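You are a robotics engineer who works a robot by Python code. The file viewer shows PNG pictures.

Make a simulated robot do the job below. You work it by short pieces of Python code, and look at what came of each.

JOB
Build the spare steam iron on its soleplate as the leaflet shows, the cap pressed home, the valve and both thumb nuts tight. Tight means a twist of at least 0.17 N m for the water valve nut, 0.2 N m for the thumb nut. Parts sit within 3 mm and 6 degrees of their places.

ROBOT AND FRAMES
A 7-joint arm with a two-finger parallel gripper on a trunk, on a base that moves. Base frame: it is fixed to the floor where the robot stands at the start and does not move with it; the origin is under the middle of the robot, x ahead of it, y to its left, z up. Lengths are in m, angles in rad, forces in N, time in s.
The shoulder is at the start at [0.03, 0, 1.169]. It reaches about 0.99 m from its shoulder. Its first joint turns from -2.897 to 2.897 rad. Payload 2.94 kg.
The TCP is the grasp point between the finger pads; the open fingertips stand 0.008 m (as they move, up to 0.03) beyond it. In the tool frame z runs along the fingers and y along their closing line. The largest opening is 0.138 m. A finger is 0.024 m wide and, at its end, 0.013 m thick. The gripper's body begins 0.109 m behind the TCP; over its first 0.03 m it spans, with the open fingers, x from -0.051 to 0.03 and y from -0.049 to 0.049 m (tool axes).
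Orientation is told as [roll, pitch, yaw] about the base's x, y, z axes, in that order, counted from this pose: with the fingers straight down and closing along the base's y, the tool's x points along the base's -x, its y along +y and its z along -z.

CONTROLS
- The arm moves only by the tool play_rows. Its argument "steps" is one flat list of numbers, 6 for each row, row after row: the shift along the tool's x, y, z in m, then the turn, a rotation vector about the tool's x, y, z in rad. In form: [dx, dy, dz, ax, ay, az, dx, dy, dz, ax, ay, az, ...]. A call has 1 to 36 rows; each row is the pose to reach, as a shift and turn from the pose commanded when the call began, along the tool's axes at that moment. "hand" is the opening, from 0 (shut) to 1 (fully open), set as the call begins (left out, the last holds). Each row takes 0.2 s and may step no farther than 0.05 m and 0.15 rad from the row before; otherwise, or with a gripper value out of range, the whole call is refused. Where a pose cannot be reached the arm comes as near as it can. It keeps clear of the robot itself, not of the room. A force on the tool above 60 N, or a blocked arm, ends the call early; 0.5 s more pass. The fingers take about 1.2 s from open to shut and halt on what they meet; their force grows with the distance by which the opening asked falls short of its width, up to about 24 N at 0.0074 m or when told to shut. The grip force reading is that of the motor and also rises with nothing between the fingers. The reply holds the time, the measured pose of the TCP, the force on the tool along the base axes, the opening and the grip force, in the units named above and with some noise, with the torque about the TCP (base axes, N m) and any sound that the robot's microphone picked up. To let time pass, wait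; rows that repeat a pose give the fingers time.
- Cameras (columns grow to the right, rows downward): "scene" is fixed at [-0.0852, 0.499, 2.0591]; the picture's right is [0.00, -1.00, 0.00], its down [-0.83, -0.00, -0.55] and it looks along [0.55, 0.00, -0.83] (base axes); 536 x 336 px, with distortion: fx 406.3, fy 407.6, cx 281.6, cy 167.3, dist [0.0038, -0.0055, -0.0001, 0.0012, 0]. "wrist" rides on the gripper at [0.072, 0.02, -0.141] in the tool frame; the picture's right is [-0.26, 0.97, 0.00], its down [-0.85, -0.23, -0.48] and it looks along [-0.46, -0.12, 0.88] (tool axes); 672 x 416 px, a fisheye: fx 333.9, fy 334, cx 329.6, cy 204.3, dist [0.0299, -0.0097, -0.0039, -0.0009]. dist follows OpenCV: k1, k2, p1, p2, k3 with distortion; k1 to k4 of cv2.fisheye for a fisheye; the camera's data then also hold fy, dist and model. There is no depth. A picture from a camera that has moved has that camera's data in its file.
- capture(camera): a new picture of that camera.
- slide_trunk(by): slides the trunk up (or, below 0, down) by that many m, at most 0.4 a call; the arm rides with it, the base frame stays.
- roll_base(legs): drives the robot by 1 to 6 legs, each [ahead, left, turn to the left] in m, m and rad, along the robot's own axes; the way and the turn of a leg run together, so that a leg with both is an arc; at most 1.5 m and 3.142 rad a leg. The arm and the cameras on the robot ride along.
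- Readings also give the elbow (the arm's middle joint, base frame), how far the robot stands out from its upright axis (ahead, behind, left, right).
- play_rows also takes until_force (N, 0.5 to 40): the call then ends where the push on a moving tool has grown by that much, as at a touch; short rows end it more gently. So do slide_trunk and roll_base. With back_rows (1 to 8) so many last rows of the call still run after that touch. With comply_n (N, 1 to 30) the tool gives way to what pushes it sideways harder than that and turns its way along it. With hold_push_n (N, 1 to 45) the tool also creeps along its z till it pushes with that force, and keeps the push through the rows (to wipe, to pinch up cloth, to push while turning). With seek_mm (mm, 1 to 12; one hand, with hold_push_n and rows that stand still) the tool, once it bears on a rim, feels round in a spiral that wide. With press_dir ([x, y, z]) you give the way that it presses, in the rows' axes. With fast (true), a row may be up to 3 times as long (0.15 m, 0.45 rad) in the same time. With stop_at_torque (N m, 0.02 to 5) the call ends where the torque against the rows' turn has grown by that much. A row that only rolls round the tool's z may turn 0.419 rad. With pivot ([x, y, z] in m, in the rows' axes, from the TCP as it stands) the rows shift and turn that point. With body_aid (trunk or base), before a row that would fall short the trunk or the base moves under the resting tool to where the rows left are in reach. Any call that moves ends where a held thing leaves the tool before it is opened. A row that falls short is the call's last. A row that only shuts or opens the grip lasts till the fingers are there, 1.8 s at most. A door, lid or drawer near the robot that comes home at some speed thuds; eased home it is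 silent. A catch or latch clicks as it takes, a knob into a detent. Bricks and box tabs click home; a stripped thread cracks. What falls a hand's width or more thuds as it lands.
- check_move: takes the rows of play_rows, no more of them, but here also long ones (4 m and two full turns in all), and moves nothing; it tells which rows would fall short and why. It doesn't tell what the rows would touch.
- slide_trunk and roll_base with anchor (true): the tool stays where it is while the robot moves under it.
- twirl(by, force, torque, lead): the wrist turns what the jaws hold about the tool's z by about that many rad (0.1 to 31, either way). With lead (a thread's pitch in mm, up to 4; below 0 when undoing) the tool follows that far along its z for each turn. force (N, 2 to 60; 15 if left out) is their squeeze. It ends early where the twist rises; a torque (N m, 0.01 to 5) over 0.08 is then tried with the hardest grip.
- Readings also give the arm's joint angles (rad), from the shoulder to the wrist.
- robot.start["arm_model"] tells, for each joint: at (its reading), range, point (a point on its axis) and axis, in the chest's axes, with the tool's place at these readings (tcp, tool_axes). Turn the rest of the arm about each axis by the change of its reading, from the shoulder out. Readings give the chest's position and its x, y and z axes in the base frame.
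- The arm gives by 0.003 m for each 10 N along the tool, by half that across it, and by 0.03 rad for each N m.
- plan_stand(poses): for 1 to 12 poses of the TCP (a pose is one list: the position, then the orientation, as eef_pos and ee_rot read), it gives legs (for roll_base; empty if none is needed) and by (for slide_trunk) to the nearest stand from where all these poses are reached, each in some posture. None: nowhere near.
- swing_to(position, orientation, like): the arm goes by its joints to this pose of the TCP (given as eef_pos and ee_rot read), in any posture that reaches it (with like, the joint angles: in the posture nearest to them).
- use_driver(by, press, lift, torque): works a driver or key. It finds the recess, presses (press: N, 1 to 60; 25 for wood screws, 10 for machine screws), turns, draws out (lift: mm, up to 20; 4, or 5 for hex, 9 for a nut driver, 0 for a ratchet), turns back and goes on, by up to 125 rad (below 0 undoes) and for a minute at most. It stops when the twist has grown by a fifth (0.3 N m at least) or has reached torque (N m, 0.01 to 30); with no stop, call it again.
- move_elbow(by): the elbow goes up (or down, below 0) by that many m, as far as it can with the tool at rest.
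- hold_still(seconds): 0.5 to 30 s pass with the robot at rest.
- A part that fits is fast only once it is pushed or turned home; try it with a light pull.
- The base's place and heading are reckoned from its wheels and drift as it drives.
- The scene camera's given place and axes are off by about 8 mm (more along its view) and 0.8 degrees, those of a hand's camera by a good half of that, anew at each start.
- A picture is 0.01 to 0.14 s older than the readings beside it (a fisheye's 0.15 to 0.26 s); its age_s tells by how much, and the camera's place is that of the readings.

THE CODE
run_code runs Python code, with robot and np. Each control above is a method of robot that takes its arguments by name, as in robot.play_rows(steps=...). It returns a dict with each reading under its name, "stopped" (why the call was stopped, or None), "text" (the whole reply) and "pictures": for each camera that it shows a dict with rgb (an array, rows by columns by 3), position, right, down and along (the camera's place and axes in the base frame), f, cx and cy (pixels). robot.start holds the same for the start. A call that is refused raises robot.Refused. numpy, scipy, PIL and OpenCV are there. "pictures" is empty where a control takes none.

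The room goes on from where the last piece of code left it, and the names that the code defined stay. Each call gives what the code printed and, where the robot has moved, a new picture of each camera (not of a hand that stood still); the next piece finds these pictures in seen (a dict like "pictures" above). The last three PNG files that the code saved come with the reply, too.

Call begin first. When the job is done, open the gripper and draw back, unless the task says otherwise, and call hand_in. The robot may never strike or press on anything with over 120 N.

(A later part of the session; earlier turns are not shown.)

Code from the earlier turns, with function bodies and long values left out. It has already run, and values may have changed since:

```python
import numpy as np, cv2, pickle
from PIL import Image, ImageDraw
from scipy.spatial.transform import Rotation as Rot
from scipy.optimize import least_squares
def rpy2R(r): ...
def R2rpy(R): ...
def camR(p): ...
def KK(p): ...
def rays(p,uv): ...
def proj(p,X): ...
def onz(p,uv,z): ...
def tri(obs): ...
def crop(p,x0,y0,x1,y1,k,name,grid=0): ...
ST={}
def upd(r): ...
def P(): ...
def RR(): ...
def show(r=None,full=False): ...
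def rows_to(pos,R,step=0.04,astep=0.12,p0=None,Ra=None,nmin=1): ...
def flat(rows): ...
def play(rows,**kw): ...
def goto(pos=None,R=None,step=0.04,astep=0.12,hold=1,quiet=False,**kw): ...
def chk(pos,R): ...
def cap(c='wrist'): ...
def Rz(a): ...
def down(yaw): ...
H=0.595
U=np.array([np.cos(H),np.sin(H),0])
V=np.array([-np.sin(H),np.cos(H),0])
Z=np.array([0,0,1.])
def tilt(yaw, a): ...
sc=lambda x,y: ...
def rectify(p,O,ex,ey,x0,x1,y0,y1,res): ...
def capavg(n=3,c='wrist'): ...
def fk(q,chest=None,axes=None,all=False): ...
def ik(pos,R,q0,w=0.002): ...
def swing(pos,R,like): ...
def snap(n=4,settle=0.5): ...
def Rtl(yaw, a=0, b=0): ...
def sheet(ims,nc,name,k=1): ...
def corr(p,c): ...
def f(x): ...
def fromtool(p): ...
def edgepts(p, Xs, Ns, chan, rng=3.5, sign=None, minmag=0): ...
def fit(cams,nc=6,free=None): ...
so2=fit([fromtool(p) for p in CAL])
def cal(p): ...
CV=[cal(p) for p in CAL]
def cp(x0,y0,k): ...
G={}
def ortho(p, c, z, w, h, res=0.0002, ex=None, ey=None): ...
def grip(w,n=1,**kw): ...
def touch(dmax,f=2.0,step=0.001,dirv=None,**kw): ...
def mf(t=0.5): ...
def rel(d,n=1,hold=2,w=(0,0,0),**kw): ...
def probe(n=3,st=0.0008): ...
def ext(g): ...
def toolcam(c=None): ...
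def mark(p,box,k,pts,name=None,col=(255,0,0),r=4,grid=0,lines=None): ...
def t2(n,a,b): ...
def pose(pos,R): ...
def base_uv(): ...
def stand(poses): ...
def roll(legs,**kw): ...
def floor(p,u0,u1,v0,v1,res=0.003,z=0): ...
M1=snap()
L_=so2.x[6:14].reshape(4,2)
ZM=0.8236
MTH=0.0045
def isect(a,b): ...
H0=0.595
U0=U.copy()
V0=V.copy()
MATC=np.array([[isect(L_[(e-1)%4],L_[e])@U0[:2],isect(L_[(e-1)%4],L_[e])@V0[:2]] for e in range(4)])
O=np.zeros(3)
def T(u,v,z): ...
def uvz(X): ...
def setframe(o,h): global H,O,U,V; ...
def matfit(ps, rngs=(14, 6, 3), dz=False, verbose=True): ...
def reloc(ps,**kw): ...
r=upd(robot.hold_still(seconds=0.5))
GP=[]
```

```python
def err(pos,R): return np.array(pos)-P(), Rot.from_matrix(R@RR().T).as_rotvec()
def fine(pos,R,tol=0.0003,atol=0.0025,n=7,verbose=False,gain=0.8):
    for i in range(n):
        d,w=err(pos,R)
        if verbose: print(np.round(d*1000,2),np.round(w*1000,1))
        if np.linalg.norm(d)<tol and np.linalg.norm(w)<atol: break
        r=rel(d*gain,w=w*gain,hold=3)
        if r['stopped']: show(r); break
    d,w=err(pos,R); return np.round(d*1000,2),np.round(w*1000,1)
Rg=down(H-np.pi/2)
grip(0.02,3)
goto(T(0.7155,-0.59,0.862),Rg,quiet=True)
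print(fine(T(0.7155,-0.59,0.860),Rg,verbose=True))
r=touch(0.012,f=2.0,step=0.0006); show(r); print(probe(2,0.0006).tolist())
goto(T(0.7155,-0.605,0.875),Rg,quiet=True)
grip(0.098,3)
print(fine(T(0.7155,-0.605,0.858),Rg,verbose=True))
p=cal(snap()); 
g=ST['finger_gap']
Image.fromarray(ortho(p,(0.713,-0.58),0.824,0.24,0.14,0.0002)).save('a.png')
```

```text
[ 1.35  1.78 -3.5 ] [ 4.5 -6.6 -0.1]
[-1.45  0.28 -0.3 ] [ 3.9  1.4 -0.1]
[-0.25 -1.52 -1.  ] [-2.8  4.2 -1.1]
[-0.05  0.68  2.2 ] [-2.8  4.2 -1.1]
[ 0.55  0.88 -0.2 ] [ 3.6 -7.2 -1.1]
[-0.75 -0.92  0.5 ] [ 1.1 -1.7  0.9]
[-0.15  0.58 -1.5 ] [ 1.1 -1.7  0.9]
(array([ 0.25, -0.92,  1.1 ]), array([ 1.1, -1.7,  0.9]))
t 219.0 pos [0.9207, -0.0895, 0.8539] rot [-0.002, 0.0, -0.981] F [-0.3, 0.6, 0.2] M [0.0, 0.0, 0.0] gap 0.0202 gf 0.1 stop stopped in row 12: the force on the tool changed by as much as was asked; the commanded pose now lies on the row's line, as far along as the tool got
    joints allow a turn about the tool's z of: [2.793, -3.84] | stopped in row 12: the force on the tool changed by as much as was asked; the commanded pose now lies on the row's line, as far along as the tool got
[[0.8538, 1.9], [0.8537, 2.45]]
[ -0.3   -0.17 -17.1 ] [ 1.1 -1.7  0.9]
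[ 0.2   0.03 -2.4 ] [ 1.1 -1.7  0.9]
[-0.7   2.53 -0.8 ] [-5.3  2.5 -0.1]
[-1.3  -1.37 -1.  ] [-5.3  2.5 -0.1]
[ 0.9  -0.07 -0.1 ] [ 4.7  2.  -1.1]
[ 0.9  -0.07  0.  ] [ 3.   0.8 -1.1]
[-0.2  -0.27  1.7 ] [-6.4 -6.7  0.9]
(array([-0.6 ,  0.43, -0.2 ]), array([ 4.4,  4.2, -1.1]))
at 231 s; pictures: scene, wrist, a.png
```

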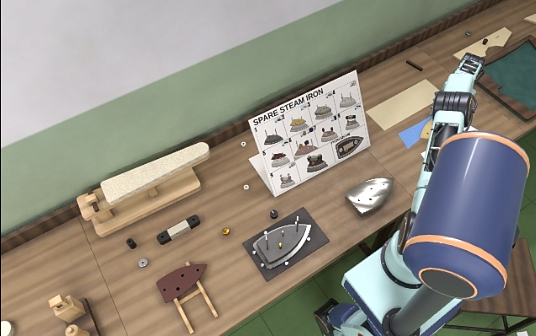

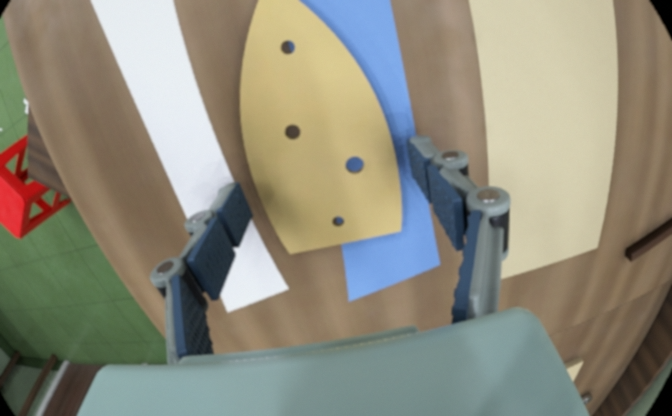

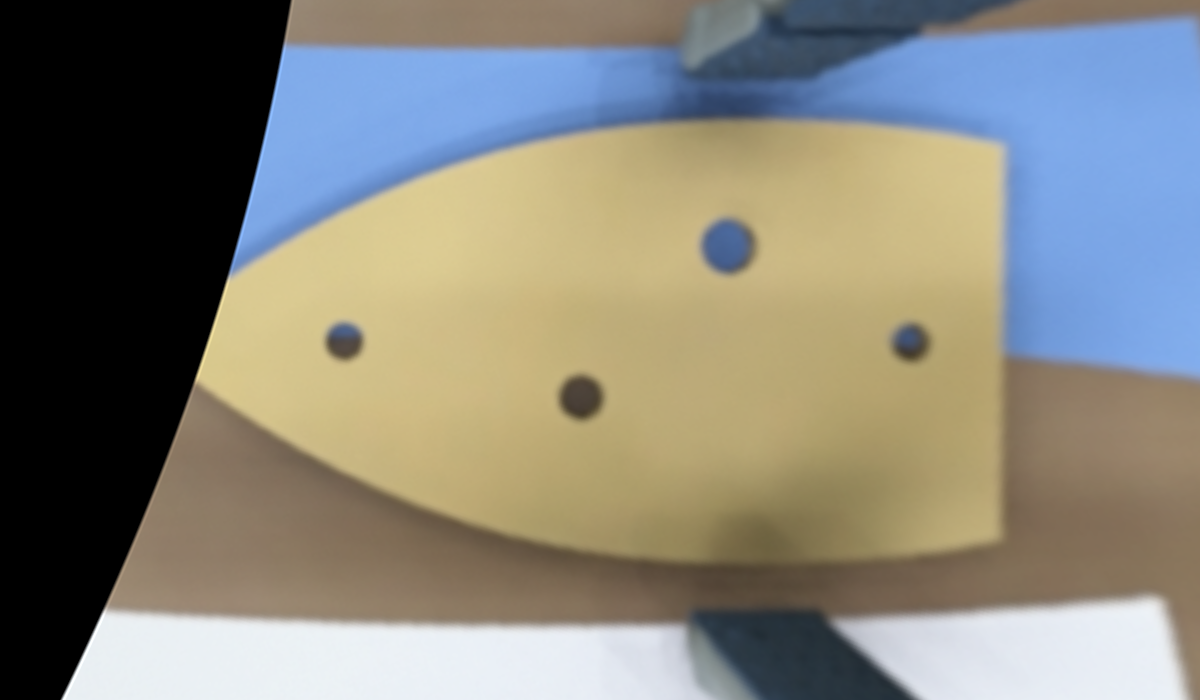

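```python
rel([0,0,0.015]); 
def tst(d,w=(0,0,0),n=1,hold=3,**kw):
    p0,R_=P(),RR(); q0=np.array(ST['joint angles']); t0=ST['time']
    row=np.r_[d,w]; r=play([list(row*(i+1)/n) for i in range(n)]+[list(row)]*hold,**kw)
    print(np.round(np.array(d)*1000,2),np.round(np.array(w)*1000,1),'->',np.round(R_.T@(P()-p0)*1000,2),np.round(Rot.from_matrix(R_.T@RR()).as_rotvec()*1000,1),np.round((np.array(ST['joint angles'])-q0)*1000),round(ST['time']-t0,1))
for i in range(2): tst([0,0,0])
for s_ in (0.0002,0.0002,0.0002,0.0005,0.0005,0.001,0.001,-0.0005,-0.0005,-0.001,-0.002): tst([s_,0,0])
for s_ in (0.0003,0.0003,0.0003,-0.0003,-0.0003,-0.0003): tst([0,s_,0])
for s_ in (0.002,0.002,-0.004): tst([0,0,0],[s_,0,0])
```

```text
[0 0 0] [0 0 0] -> [-0.03 -0.14 -0.  ] [0. 0. 0.] [ 0.  0.  0. -1.  0.  0.  0.] 0.9
[0 0 0] [0 0 0] -> [0. 0. 0.] [0. 0. 0.] [0. 0. 0. 0. 0. 0. 0.] 0.9
[0.2 0.  0. ] [0 0 0] -> [ 0.78 -0.44 -0.1 ] [ 0. -1. -0.] [-2. -2.  0.  5.  0. -2.  0.] 1.2
[0.2 0.  0. ] [0 0 0] -> [0. 0. 0.] [-0.  1.  0.] [0. 0. 0. 0. 0. 0. 0.] 0.9
[0.2 0.  0. ] [0 0 0] -> [0. 0. 0.] [0. 0. 0.] [0. 0. 0. 0. 0. 0. 0.] 0.9
[0.5 0.  0. ] [0 0 0] -> [-0.64  0.41 -0.2 ] [0. 0. 0.] [-2. -3.  0.  9.  0. -5. -2.] 0.9
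[0.5 0.  0. ] [0 0 0] -> [ 1.55 -0.16  0.19] [0. 0. 0.] [-1. -4.  0.  3.  0. -2.  0.] 0.9
[1. 0. 0.] [0 0 0] -> [-0.08 -0.06  0.1 ] [0. 0. 0.] [0. 2. 0. 0. 0. 0. 0.] 0.9
[1. 0. 0.] [0 0 0] -> [ 2.3  -0.02  0.29] [ 0. -1. -0.] [-2. -7.  0. 14.  0. -5.  0.] 0.9
[-0.5  0.   0. ] [0 0 0] -> [ 0.  -0.   0.1] [-0.  1.  0.] [0. 0. 0. 0. 0. 0. 0.] 0.9
[-0.5  0.   0. ] [0 0 0] -> [0. 0. 0.] [0. 0. 0.] [0. 0. 0. 0. 0. 0. 0.] 0.9
[-1.  0.  0.] [0 0 0] -> [-0.44 -1.5  -0.4 ] [0. 0. 0.] [  2.   5.   0. -12.   0.   5.   0.] 0.9
[-2.  0.  0.] [0 0 0] -> [-2.47  0.99  0.61] [0. 0. 0.] [  3.   7.   0. -14.   0.   7.   2.] 0.9
[0.  0.3 0. ] [0 0 0] -> [-1.37  1.49 -1.49] [0. 0. 0.] [ 0.  4.  0. -9.  0.  3.  2.] 0.9
[0.  0.3 0. ] [0 0 0] -> [-0.   0.  -0.1] [0. 0. 0.] [0. 0. 0. 0. 0. 0. 0.] 0.9
[0.  0.3 0. ] [0 0 0] -> [-0.06  0.08  0.  ] [0. 0. 0.] [0. 0. 0. 0. 0. 0. 0.] 0.9
[ 0.  -0.3  0. ] [0 0 0] -> [ 0.06 -0.08  0.1 ] [0. 0. 0.] [0. 0. 0. 0. 0. 0. 0.] 0.9
[ 0.  -0.3  0. ] [0 0 0] -> [-0.06  0.08 -0.1 ] [0. 0. 0.] [0. 0. 0. 0. 0. 0. 0.] 0.9
[ 0.  -0.3  0. ] [0 0 0] -> [ 1.62 -1.33  0.29] [-2. -1. -0.] [ 0. -6.  0. 11.  0. -5. -2.] 0.9
[0 0 0] [2. 0. 0.] -> [ 0.06 -0.08  0.1 ] [2. 1. 0.] [0. 0. 0. 0. 0. 2. 0.] 0.9
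[0 0 0] [2. 0. 0.] -> [-0.14  0.03 -0.1 ] [0. 0. 0.] [0. 0. 0. 0. 0. 0. 0.] 0.9
[0 0 0] [-4.  0.  0.] -> [0.08 0.06 0.1 ] [0. 0. 0.] [0. 0. 0. 0. 0. 0. 0.] 0.9
at 251 s; pictures: scene, wrist
```

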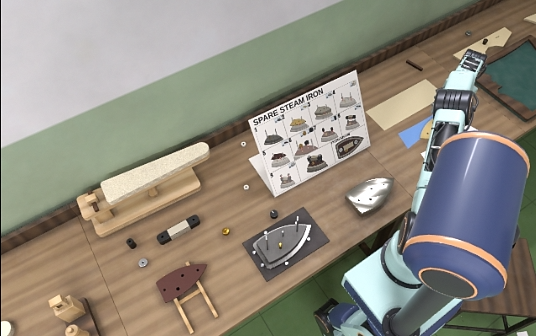

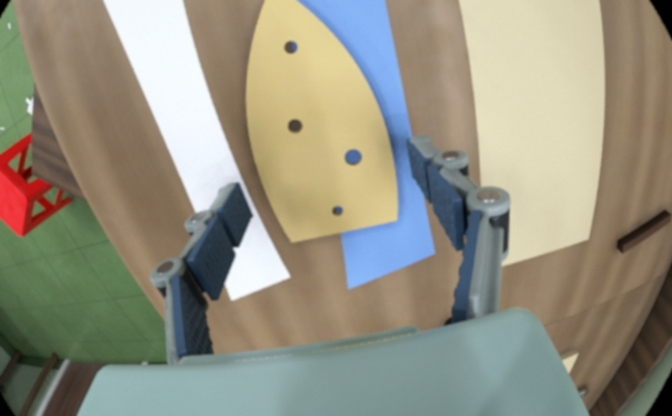

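```python
p0,R_=P(),RR(); cum=0
for s_ in (-0.003,0.003)*5+(-0.0012,)*8:
    play([[0,0,s_,0,0,0]]*3); cum+=s_
    print(round(cum*1000,1),np.round((R_.T@(P()-p0)-[0,0,cum])*1000,2),np.round(Rot.from_matrix(R_.T@RR()).as_rotvec()*1000,1))
print('push mode')
for i in range(3):
    r=play([[0,0,0,0,0,0]],hold_push_n=1); cum=0
    print(np.round((R_.T@(P()-p0))*1000,2),np.round(Rot.from_matrix(R_.T@RR()).as_rotvec()*1000,1),r['stopped'],r['time'],P()[2])
    if P()[2]<0.868: break
```

```text
-3.0 [-0.75 -0.86  1.5 ] [0. 0. 0.]
0.0 [-0.88 -0.48  1.3 ] [0. 0. 0.]
-3.0 [-1.07 -0.58  0.2 ] [0. 0. 0.]
0.0 [-0.44  1.02  0.7 ] [0. 0. 0.]
-3.0 [-1.87 -0.64  0.21] [0. 0. 0.]
0.0 [-1.06  0.14 -0.89] [0. 0. 0.]
-3.0 [-0.01  0.    0.7 ] [0. 0. 0.]
0.0 [-0.08 -0.42  0.7 ] [0. 0. 0.]
-3.0 [-0.24 -0.02 -1.1 ] [0. 0. 0.]
0.0 [ 0.42 -0.44 -0.2 ] [0. 0. 0.]
-1.2 [-0.81  1.02  0.51] [0. 0. 0.]
-2.4 [-0.84 -0.92 -0.4 ] [0. 0. 0.]
-3.6 [-1.07  0.14  0.91] [0. 0. 0.]
-4.8 [-0.02  0.72  1.1 ] [0. 0. 0.]
-6.0 [-0.89 -0.33  0.  ] [0. 0. 0.]
-7.2 [-0.7  1.   0.4] [0. 0. 0.]
-8.4 [-1.37  0.2   1.01] [0. 0. 0.]
-9.6 [-0.77 -1.07 -0.6 ] [0. 0. 0.]
push mode
[ -0.71  -1.16 -10.1 ] [0. 0. 0.] None 264.4 0.8835
[-0.85  0.31 -8.2 ] [0. 0. 0.] None 264.8 0.8816
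[-0.9   0.39 -8.2 ] [0. 0. 0.] None 265.2 0.8816
at 265 s; pictures: scene, wrist
```

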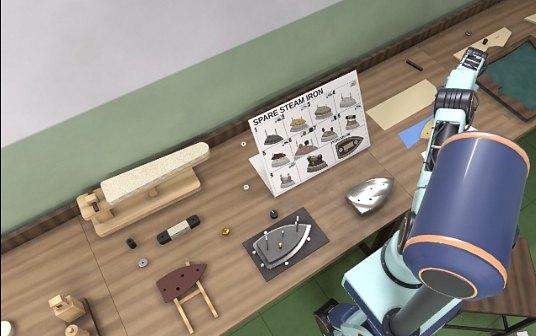

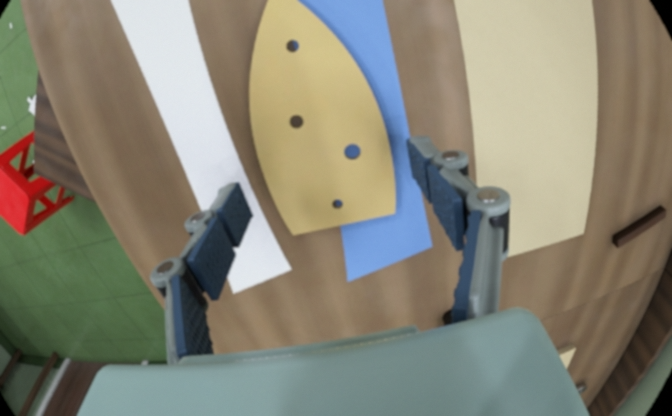

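```python
def settle(pos,R,tol=0.0004,atol=0.003,n=14,nmin=3,ztol=0.0008,verbose=False,wig=0.002):
    pos=np.array(pos,float)
    # orientation first
    for k in range(1,13):
        d,w=err(pos,R)
        if np.linalg.norm(w)<atol: break
        Ra=RR(); c=Ra.T@w/min(k,4); dd=Ra.T@d/min(k,2)
        r=play([list(np.r_[dd,c+[0,0,0.02]]),list(np.r_[dd,c+[0,0,0.02]])]+[list(np.r_[dd,c])]*4)
        if r['stopped']: show(r); return
    for k in range(1,n+1):
        d,w=err(pos,R)
        if verbose: print(np.round(d*1000,2),np.round(w*1000,1))
        if k>nmin and np.linalg.norm(d[:2])<tol and abs(d[2])<ztol: break
        Ra=RR(); c=Ra.T@d/k; up_=Ra.T@Z*wig
        r=play([list(np.r_[c+up_,0,0,0])]+[list(np.r_[c,0,0,0])]*3)
        if r['stopped']: show(r); return
    d,w=err(pos,R); print('settled',k,np.round(d*1000,2),np.round(w*1000,1))
def dz(d,step=0.004,hold=2,**kw):
    # vertical move in tool rows
    n=max(1,int(np.ceil(abs(d)/step))); return rel([0,0,d],n=n,hold=hold,**kw)
goto(T(0.7148,-0.607,0.858),Rg,quiet=True)
settle(T(0.7148,-0.607,0.856),Rg,verbose=True)
r=dz(-0.0098,0.002,until_force=3); show(r); print(uvz(P()))
p=cal(snap()); Image.fromarray(ortho(p,(0.713,-0.58),0.8249,0.24,0.14,0.0002)).save('a.png')
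```

```text
[-0.07 -0.93 -0.9 ] [-1.9  1.1  0.9]
[-0.07  0.87  1.1 ] [-1.9  1.1  0.9]
[-0.37  0.07 -0.6 ] [-1.9  1.1  0.9]
[-0.47  0.07 -0.6 ] [-1.9  1.1  0.9]
[-0.37  0.17 -0.5 ] [-1.9  1.1  0.9]
[ 0.13 -0.33  1.4 ] [-1.9  1.1  0.9]
[0.93 0.67 0.6 ] [-1.9  1.1  0.9]
[0.83 0.67 0.5 ] [-1.9  1.1  0.9]
[ 0.23 -1.23  0.  ] [-1.9  1.1  0.9]
[ 0.13 -1.23  0.5 ] [-1.9  1.1  0.9]
[ 0.03 -1.23 -0.1 ] [-1.9  1.1  0.9]
[ 0.03 -1.13 -0.1 ] [-1.9  1.1  0.9]
[-0.07 -1.13  0.2 ] [-1.9  1.1  0.9]
[ 0.03 -1.13  0.3 ] [-1.9  1.1  0.9]
settled 14 [-0.07 -1.03  0.2 ] [-1.9  1.1  0.9]
t 289.5 pos [0.931, -0.1066, 0.8452] rot [0.002, 0.001, -0.981] F [-0.4, 0.3, -1.0] M [-0.03, -0.02, 0.01] gap 0.0976 gf 0.1 stop None
    mean force: [0.04, -0.51, -0.46] | joints allow a turn about the tool's z of: [2.618, -3.665]
[ 0.7144 -0.6085  0.8452]
at 290 s; pictures: scene, wrist, a.png
```

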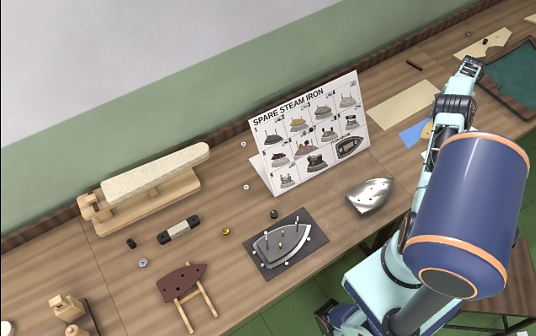

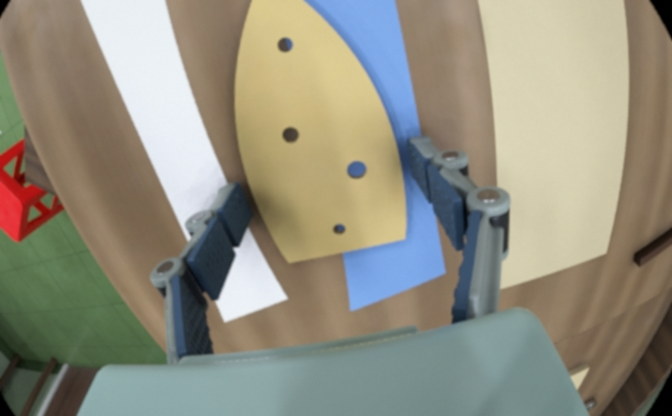

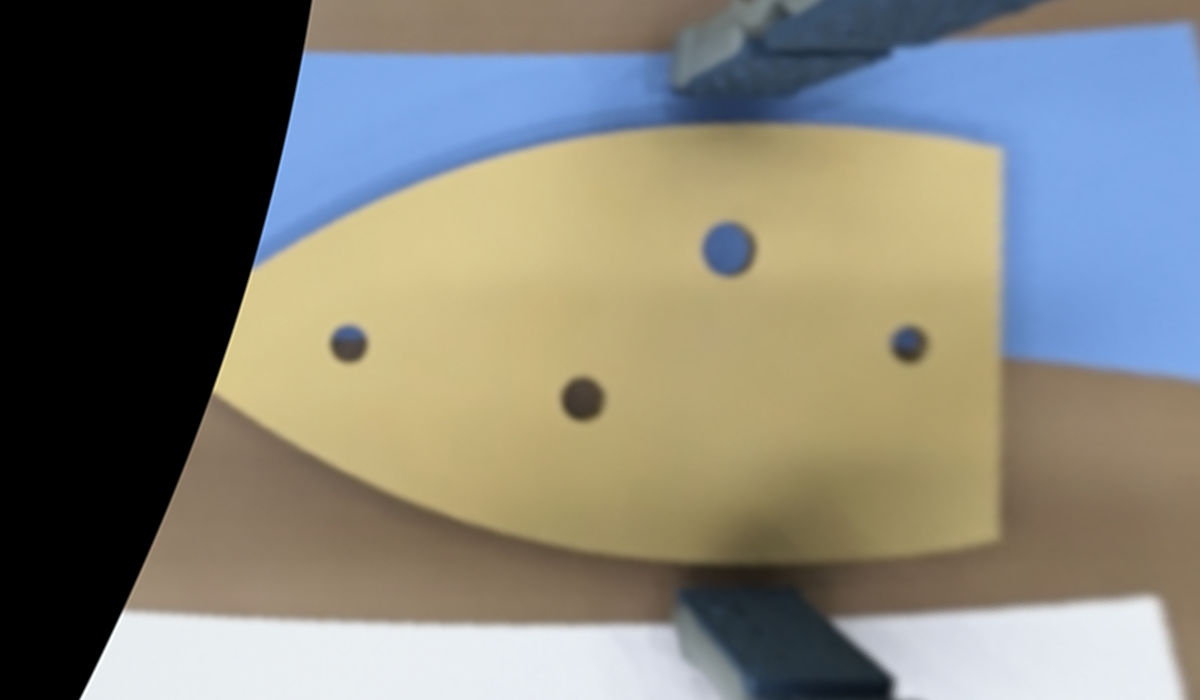

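```python
r=grip(0.076,5); show(r)
pA=cal(snap())
r=dz(0.012,0.002); show(r)
pB=cal(snap())
r=dz(0.03,0.005); show(r)
pC=cal(snap())
sheet([pA,pB,pC],2,'a.png')
```

```text
t 291.6 pos [0.931, -0.1066, 0.8455] rot [0.003, 0.001, -0.981] F [0.3, 0.1, 1.0] M [0.02, 0.02, -0.01] gap 0.0882 gf 23.8 stop None
    mean force: [-0.04, 0.04, 0.26] | joints allow a turn about the tool's z of: [2.618, -3.665]
t 293.8 pos [0.9297, -0.1069, 0.8585] rot [0.002, 0.001, -0.981] F [0.0, 0.3, -0.8] M [0.04, 0.01, 0.0] gap 0.0882 gf 24.0 stop None
    mean force: [-0.23, -0.06, 0.01] | joints allow a turn about the tool's z of: [2.793, -3.665]
t 296.0 pos [0.9296, -0.105, 0.8876] rot [0.002, 0.001, -0.981] F [-0.3, -0.2, -0.7] M [0.01, 0.03, -0.03] gap 0.0882 gf 24.1 stop None
    mean force: [0.44, 0.13, -0.4] | joints allow a turn about the tool's z of: [2.793, -3.665]
at 297 s; pictures: scene, wrist, a.png
```

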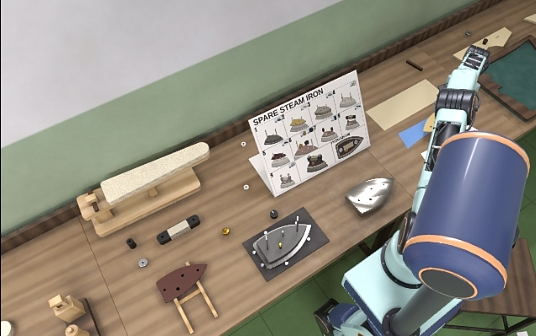

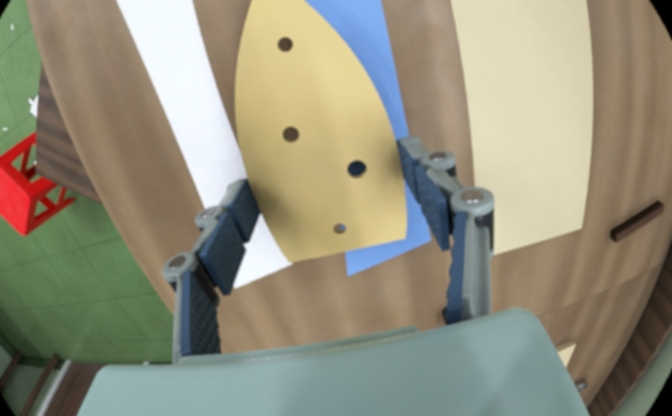

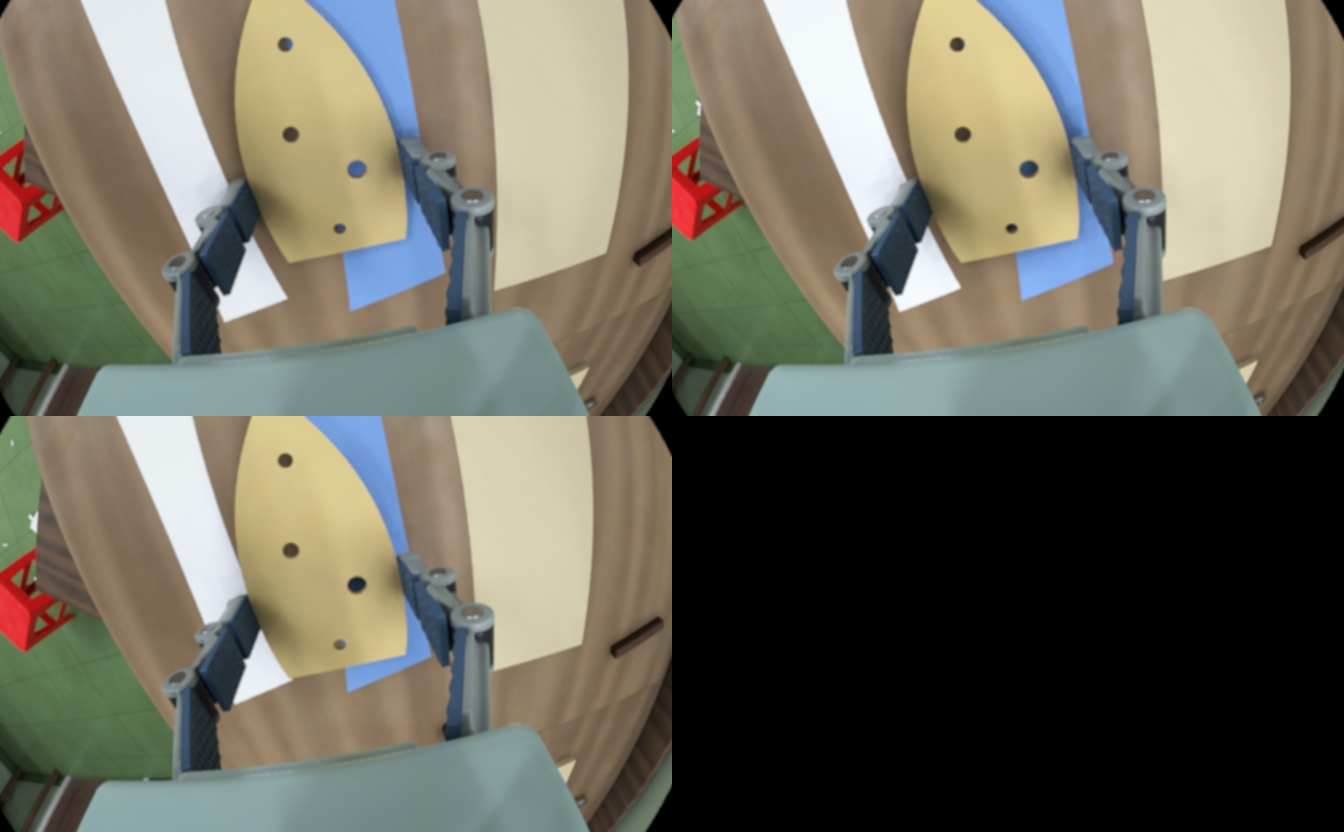

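```python
def astool(p):
    q=dict(toolcam()); q['rgb']=p['rgb']; return q
def circfit(p,c,r,ex=None,ey=None,sign=1,ch=None,rng=(3,1.5),arc=None,fixr=False,minmag=2):
    # circle in plane through c spanned by ex,ey. sign=+1: brighter outside
    ex=np.array([1.,0,0]) if ex is None else ex; ey=np.array([0,1.,0]) if ey is None else ey; nz=np.cross(ex,ey)
    im=p['rgb'].astype(float); chn=im[...,:2].mean(2) if ch is None else ch(im); c=np.array(c,float)
    an=np.linspace(0,2*np.pi,48,endpoint=False) if arc is None else np.radians(np.linspace(*arc,40))
    for g in rng:
        N=np.cos(an)[:,None]*ex+np.sin(an)[:,None]*ey
        E=edgepts(p,c+r*N,N,chn,rng=g,sign=sign); ok=E[:,2]>minmag
        d=rays(p,E[ok,:2]); t=((c-p['position'])@nz)/(d@nz); X=p['position']+d*t[:,None]-c; xy=np.c_[X@ex,X@ey]*1000
        so=least_squares(lambda x:np.hypot(xy[:,0]-x[0],xy[:,1]-x[1])-(r*1000 if fixr else x[2]),[0,0,r*1000],loss='soft_l1',f_scale=0.1)
        c=c+(so.x[0]*ex+so.x[1]*ey)/1000; r=r if fixr else so.x[2]/1000
    return c,r,round(float(np.std(so.fun)),2),int(ok.sum())
pt=astool(pC)
HG={}
for n,uv,r_ in (('F',(285,44.5),0.0036),('K',(291,134),0.0043),('V',(357,168.5),0.0053),('R',(340,228),0.0036)):
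    c=onz(pt,uv,0.0206)[0]; HG[n]=circfit(pt,c,r_); print(n,HG[n])
print(np.linalg.norm(HG['F'][0]-HG['R'][0]))
goto(T(0.69,-0.55,1.02),Rg,step=0.02,quiet=True)
goto(T(0.68,-0.25,1.08),down(H-1.0),step=0.025,astep=0.08,quiet=True)
goto(T(0.70,0.05,1.08),down(H+0.4),step=0.025,astep=0.08,quiet=True)
goto(T(0.72,0.215,1.03),Rh:=down(H+np.pi/2),step=0.025,astep=0.08)
print(ST['joint angles'])
pD=cal(snap())
```

```text
F (array([ 0.079 , -0.0001,  0.0206]), np.float64(0.0035934825383278236), 0.03, 48)
K (array([ 0.0321, -0.0111,  0.0206]), np.float64(0.004262341837089901), 0.06, 48)
V (array([0.0031, 0.0189, 0.0206]), np.float64(0.005050476846865015), 0.26, 48)
R (array([-0.0332,  0.0001,  0.0206]), np.float64(0.003664801590344655), 0.04, 48)
0.11219251858170791
t 309.4 pos [0.4755, 0.5817, 1.0274] rot [0.002, 0.003, 2.163] F [-0.5, 0.0, 0.1] M [-0.04, -0.03, 0.0] gap 0.0882 gf 23.5 stop None
    joints allow a turn about the tool's z of: [4.887, -2.967]
[-0.227, 0.351, 0.407, 1.944, -0.18, 0.885, -0.834]
at 310 s; pictures: scene, wrist
```

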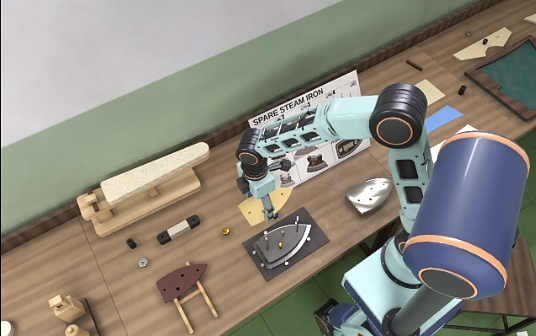

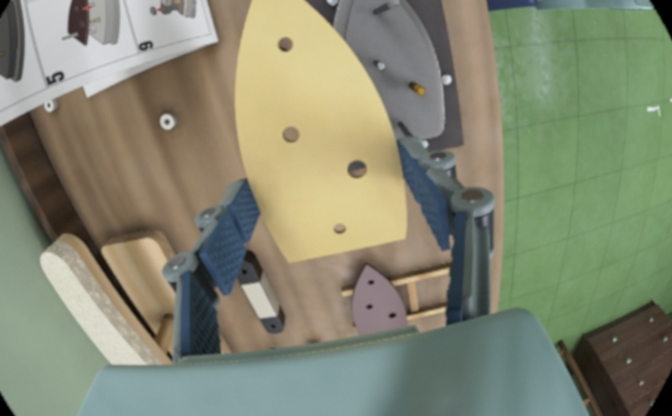

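```python
def shaftfit(ps,c,z0,z1,r=0.0026,rngs=(4,2),sign=1,minmag=4,verbose=True,bad=None,ch=None):
    c=np.array(c[:2],float)
    for g in rngs:
        obs=[]
        for k,p in enumerate(ps):
            im=p['rgb'].astype(float); chn=im.mean(2) if ch is None else ch(im)
            zs=np.linspace(z0,z1,25); X=np.c_[np.tile(c,(25,1)),zs]; vd=c-p['position'][:2]; D=np.linalg.norm(vd)
            if D<0.015: continue
            n=np.array([-vd[1],vd[0],0])/D
            E1=edgepts(p,X+n*r,np.tile(n,(25,1)),chn,rng=g,sign=sign); E2=edgepts(p,X-n*r,np.tile(-n,(25,1)),chn,rng=g,sign=sign)
            for j in range(25):
                if E1[j,2]>minmag and E2[j,2]>minmag and 0.5<E1[j,2]/E2[j,2]<2:
                    m=((E1[j,:2]+E2[j,:2])/2).round().astype(int)
                    if bad is not None and bad(im[m[1],m[0]]): continue
                    for E,s_ in ((E1,1),(E2,-1)):
                        d=rays(p,E[j,:2])[0][:2]; d/=np.linalg.norm(d); obs.append((*p['position'][:2],*d,s_,k))
        o=np.array(obs); nn=np.c_[-o[:,3],o[:,2]]
        f=lambda x:np.r_[(np.sum((o[:,:2]-x[:2])*nn,1)-o[:,4]*x[2])*1000,(x[:2]-c)*20]
        so=least_squares(f,np.r_[c,r],x_scale=0.001,loss='soft_l1',f_scale=0.15); c=so.x[:2]; r=so.x[2]
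    if verbose: print('shaft',uvz(np.r_[c,0])[:2],'r',round(r*1000,2),'n',np.bincount(o[:,5].astype(int),minlength=len(ps))//2,'res',[round(float(np.mean(so.fun[:-2][o[:,5]==k])),2) if (o[:,5]==k).any() else None for k in range(len(ps))])
    return c
Hs,Os=H,O.copy(); setframe([0,0],H0)
for n in 'FR': shaftfit([CV[i] for i in (2,3,15,1,4,13,12,7)],G[n+'bot'],0.868,0.93)
setframe(Os,Hs)
SP=[]
for u,v,z in ((0.725,0.15,1.0),(0.725,0.23,1.0),(0.585,0.16,1.0),(0.585,0.23,1.0)):
    goto(T(u,v,z),Rh,step=0.025,quiet=True); SP.append(cal(snap()))
notdark=lambda c: c.mean()>110 or c[2]-c[0]>15
for v in (0.1283,0.241): shaftfit(SP,T(0.648,v,0),0.868,0.93,bad=notdark)
matfit(SP,dz=True)
sheet([mark(p,(100,0,560,280),2,proj(p,[T(0.648,v,z) for v in (0.1283,0.241) for z in (0.858,0.9585)])) for p in SP],2,'a.png')
```

```text
shaft [0.6484 0.1287] r 2.79 n [17 25 11 24 25 14 22  0] res [0.12, 0.06, -0.74, 0.02, -0.02, 0.79, -0.24, None]
shaft [0.6487 0.2411] r 2.73 n [25 21 19 25 24 25 25 22] res [-0.17, 0.08, -0.36, 0.3, 0.14, -0.74, 0.01, -0.78]
shaft [0.6474 0.1293] r 2.82 n [21  0  0 24] res [0.04, None, None, 0.01]
shaft [0.6494 0.2391] r 2.64 n [ 0 18  3  0] res [None, 0.0, -0.1, None]
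mat: du,dv mm [ 0.69 -0.25] dth 0.003 dz 0.17 n [44 16 49 21] rms 0.51
at 317 s; pictures: scene, wrist, a.png
```

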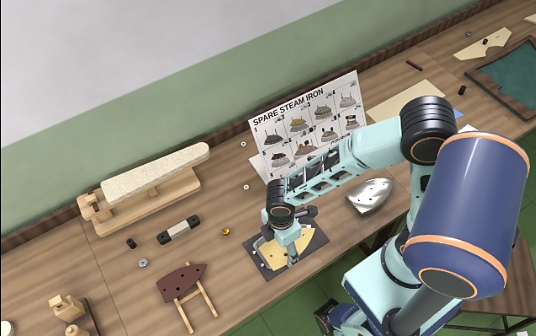

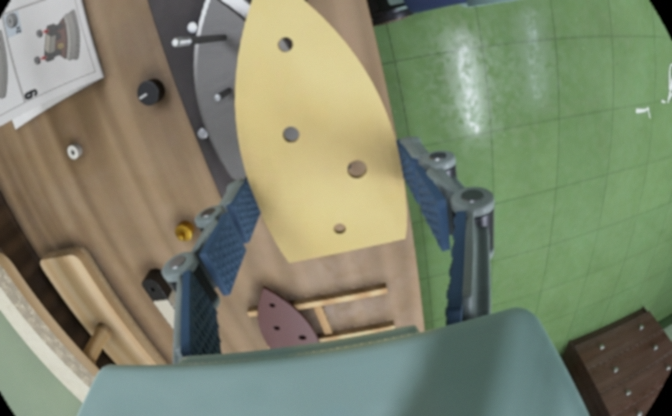

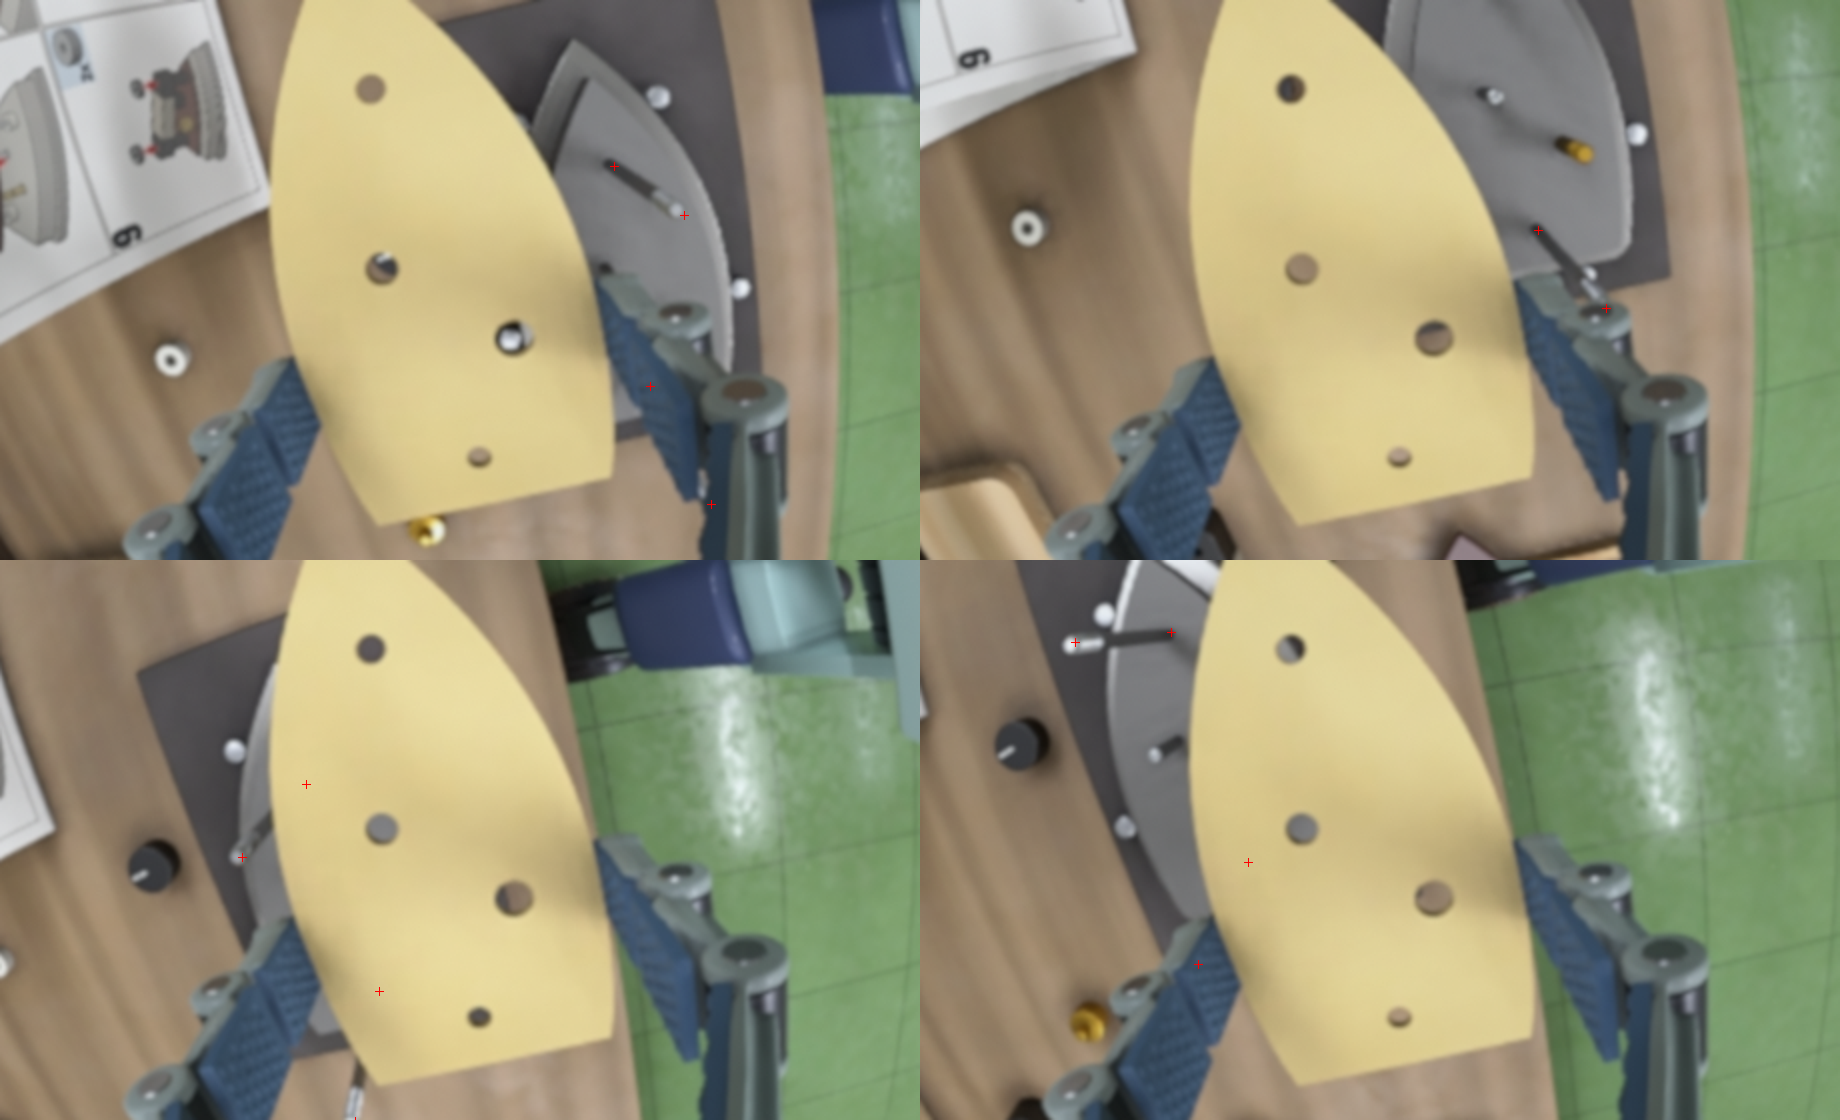

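```python
def settle(pos,R,tol=0.0004,atol=0.003,n=16,nmin=3,ztol=0.002,verbose=False,wig=0.0007):
    pos=np.array(pos,float); sg=1; off=0.
    for k in range(1,15):
        d,w=err(pos,R)
        if np.linalg.norm(w)<atol: break
        Ra=RR(); c=Ra.T@w/min(k,3); dd=Ra.T@d/min(k,2)
        if np.linalg.norm(c)<0.007:
            r=play([list(np.r_[dd,c+[0,0,0.015]])]*2); r=play([[0,0,0,0,0,-0.015]]*4)
        else: r=play([list(np.r_[dd,c])]*4)
        if r['stopped']: show(r); return
    for k in range(1,n+1):
        d,w=err(pos+Z*off,R)
        if verbose: print(np.round(d*1000,2),np.round(w*1000,1))
        if k>nmin and np.linalg.norm(d[:2])<tol*(1+max(0,k-10)*0.1) and abs(d[2])<ztol: break
        Ra=RR(); new=wig*sg; sg=-sg; c=Ra.T@(d/min(k,6)+Z*(new-off)); off=new
        r=play([list(np.r_[c,0,0,0])]*3)
        if r['stopped']: show(r); return
    d,w=err(pos,R); print('settled',k,np.round(d*1000,2),np.round(w*1000,1))
SF=np.array([0.6485,0.1287]); SR=np.array([0.6487,0.2412]); ZS=0.9585
def platepose(hF,hR,z,sF=None,sR=None,tiltR=None):
    sF=SF if sF is None else sF; sR=SR if sR is None else sR
    a=T(*sF,0); b=T(*sR,0); R_=down(0); dt=R_@(hF-hR); dw=a-b
    yaw=np.arctan2(dw[1],dw[0])-np.arctan2(dt[1],dt[0]); R_=down(yaw)
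    pos=(a+b)/2-R_@((hF+hR)/2); pos[2]=z; return pos,R_
hF=onz(pt,proj(pt,HG['F'][0]),0.0211)[0]; hR=onz(pt,proj(pt,HG['R'][0]),0.0211)[0]; print(hF,hR,np.linalg.norm(hF-hR))
pos,Rp=platepose(hF,hR,0.9905); print(uvz(pos),R2rpy(Rp)-[0,0,H])
goto(pos+Z*0.008,Rp,step=0.025,quiet=True); settle(pos,Rp)
def holeview(p,hs,studs,name='a.png',k=16,w=22,zs=None):
    q=astool(p); ims=[]
    for h,s_ in zip(hs,studs):
        c=proj(q,h)[0]; x0,y0=int(c[0])-w,int(c[1])-w; x0=max(x0,0); y0=max(y0,0)
        pts=proj(p,[T(*s_,ZS if zs is None else zs)])
        ims.append(mark(p,(x0,y0,x0+2*w,y0+2*w),k,pts,r=10))
    sheet(ims,2,name)
p=cal(snap(8)); holeview(p,[hF,hR],[SF,SR])
```

```text
[ 0.079  -0.0002  0.0211] [-0.0335  0.      0.0211] 0.112516215270874
[0.6486 0.2077 0.9905] [0.     0.     1.5671]
settled 10 [-0.36 -0.07 -1.  ] [-0.3 -1.4 -2.3]
at 327 s; pictures: scene, wrist, a.png
```

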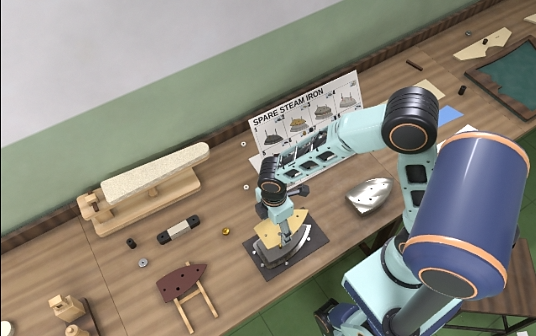

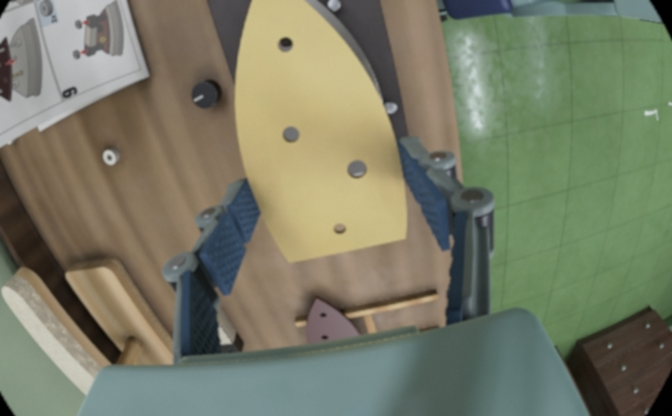

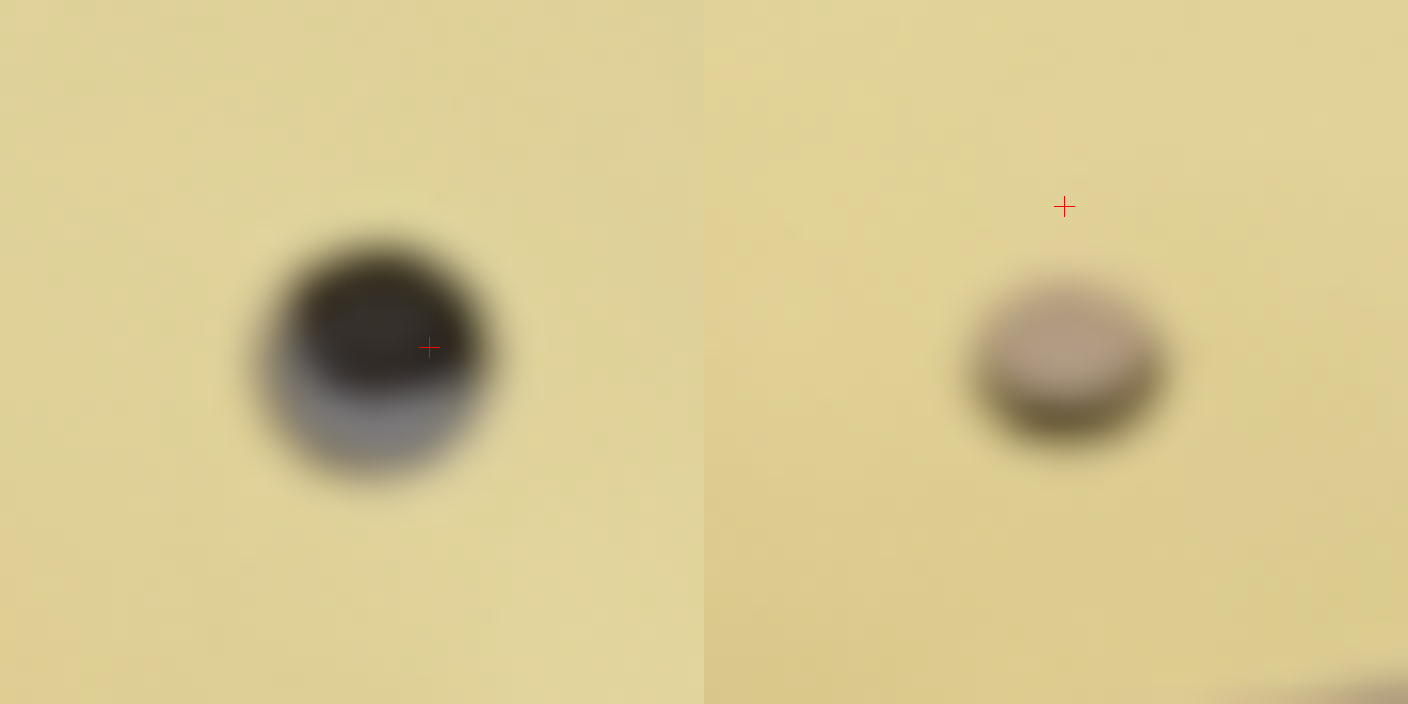

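```python
pH=p
goto(pos-V*0.04,Rp,step=0.01,quiet=True)
p2=cal(snap(8))
goto(pos-V*0.047+U*0.011,Rp,step=0.01,quiet=True)
p3=cal(snap(8))
def ortv(p,c,z,w=0.03,res=0.00005,marks=()):
    I=Image.fromarray(ortho(p,c,z,w,w,res)); d=ImageDraw.Draw(I); n=I.width
    for k in range(-int(w*500),int(w*500)+1):
        x=n/2+k*0.001/res; L=12 if k%5==0 else 4
        d.line([x,n/2-L,x,n/2+L],fill=(255,0,0)); d.line([n/2-L,x,n/2+L,x],fill=(255,0,0))
    return np.array(I)
sheet([ortv(pH,SF,ZS),ortv(p2,SR,ZS),ortv(p3,SF,ZS),ortv(p3,SR,ZS)],2,'a.png')
matfit([pH]);matfit([p2]);matfit([p3])
```

```text
mat: du,dv mm [ 0.58 17.02] dth 0.0043 dz 0.0 n [18  1  8  0] rms 0.11
mat: du,dv mm [0.12 0.08] dth 0.0005 dz 0.0 n [18  1  6  5] rms 0.14
mat: du,dv mm [-0.47  0.63] dth 0.0003 dz 0.0 n [19  3  1  1] rms 0.3
at 330 s; pictures: scene, wrist, a.png
```

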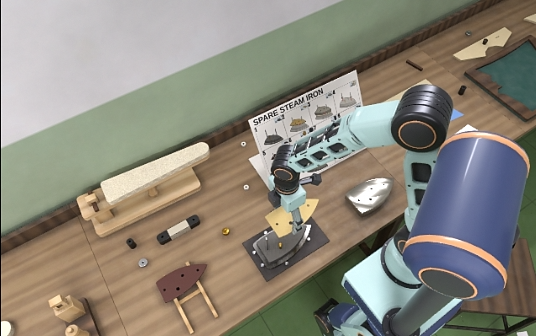

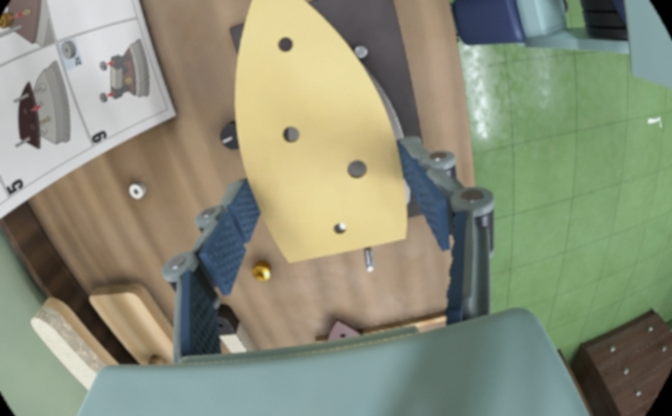

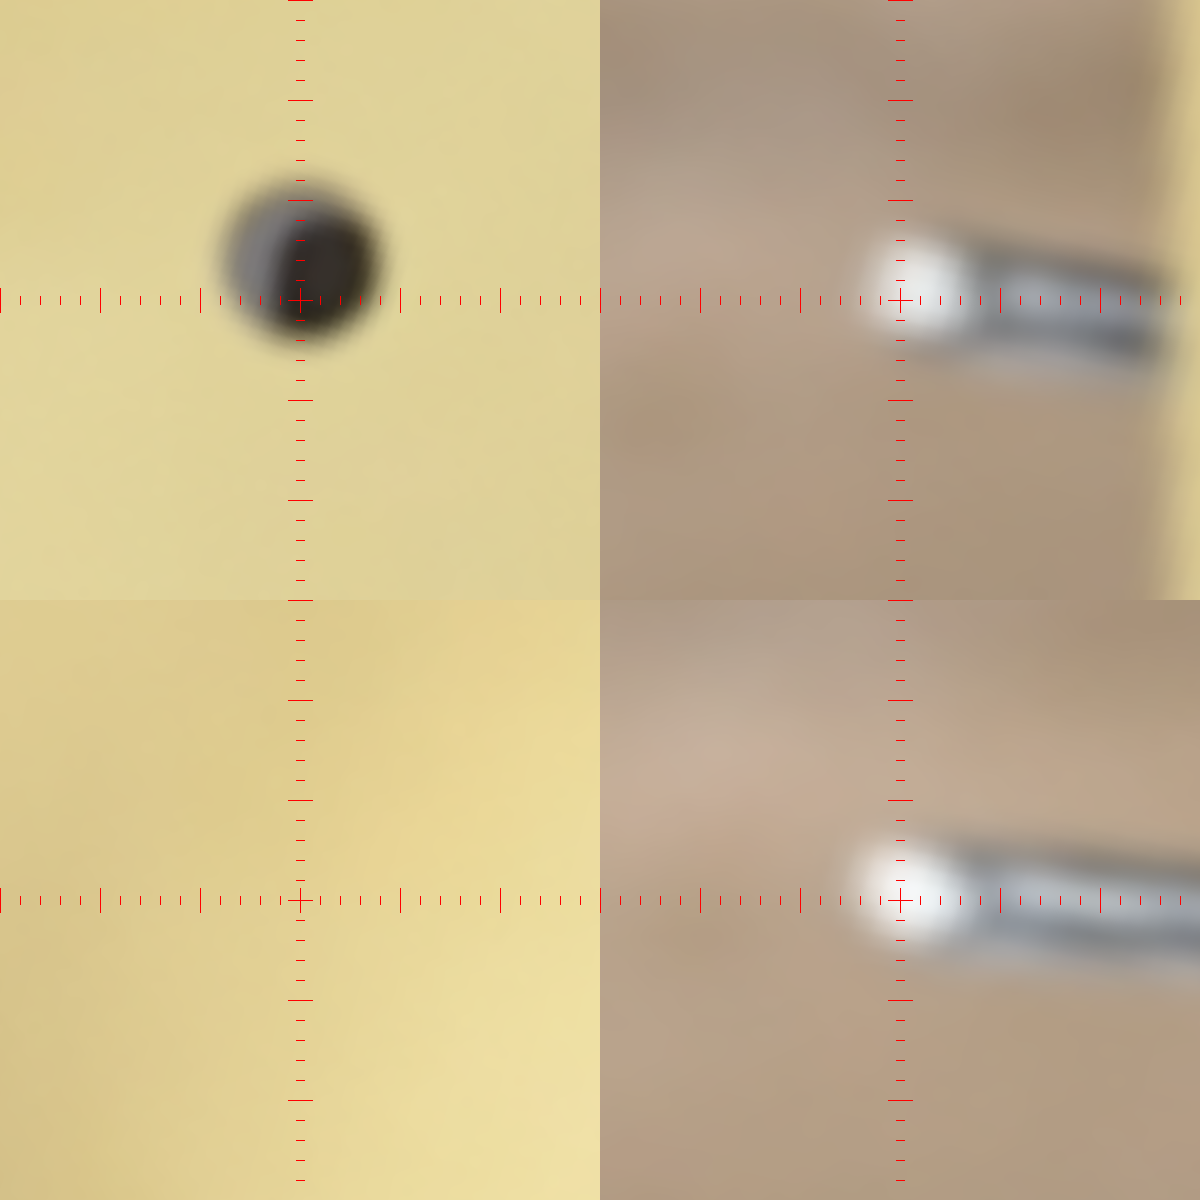

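```python
sF=SF+[0.0011,-0.0015]; sR=SR+[0.0006,-0.0015]
pos,Rp=platepose(hF,hR,0.9895,sF,sR)
goto(pos+Z*0.002,Rp,step=0.01,quiet=True); settle(pos,Rp)
p=cal(snap(8)); print(uvz(P()))
sheet([ortv(p,sF,ZS,0.02,0.00003),ortv(p,sR,ZS,0.02,0.00003)],2,'a.png')
```

```text
settled 5 [-0.3   0.21  0.1 ] [-2.8  0.5  0.2]
[0.6494 0.2059 0.9895]
at 337 s; pictures: scene, wrist, a.png
```

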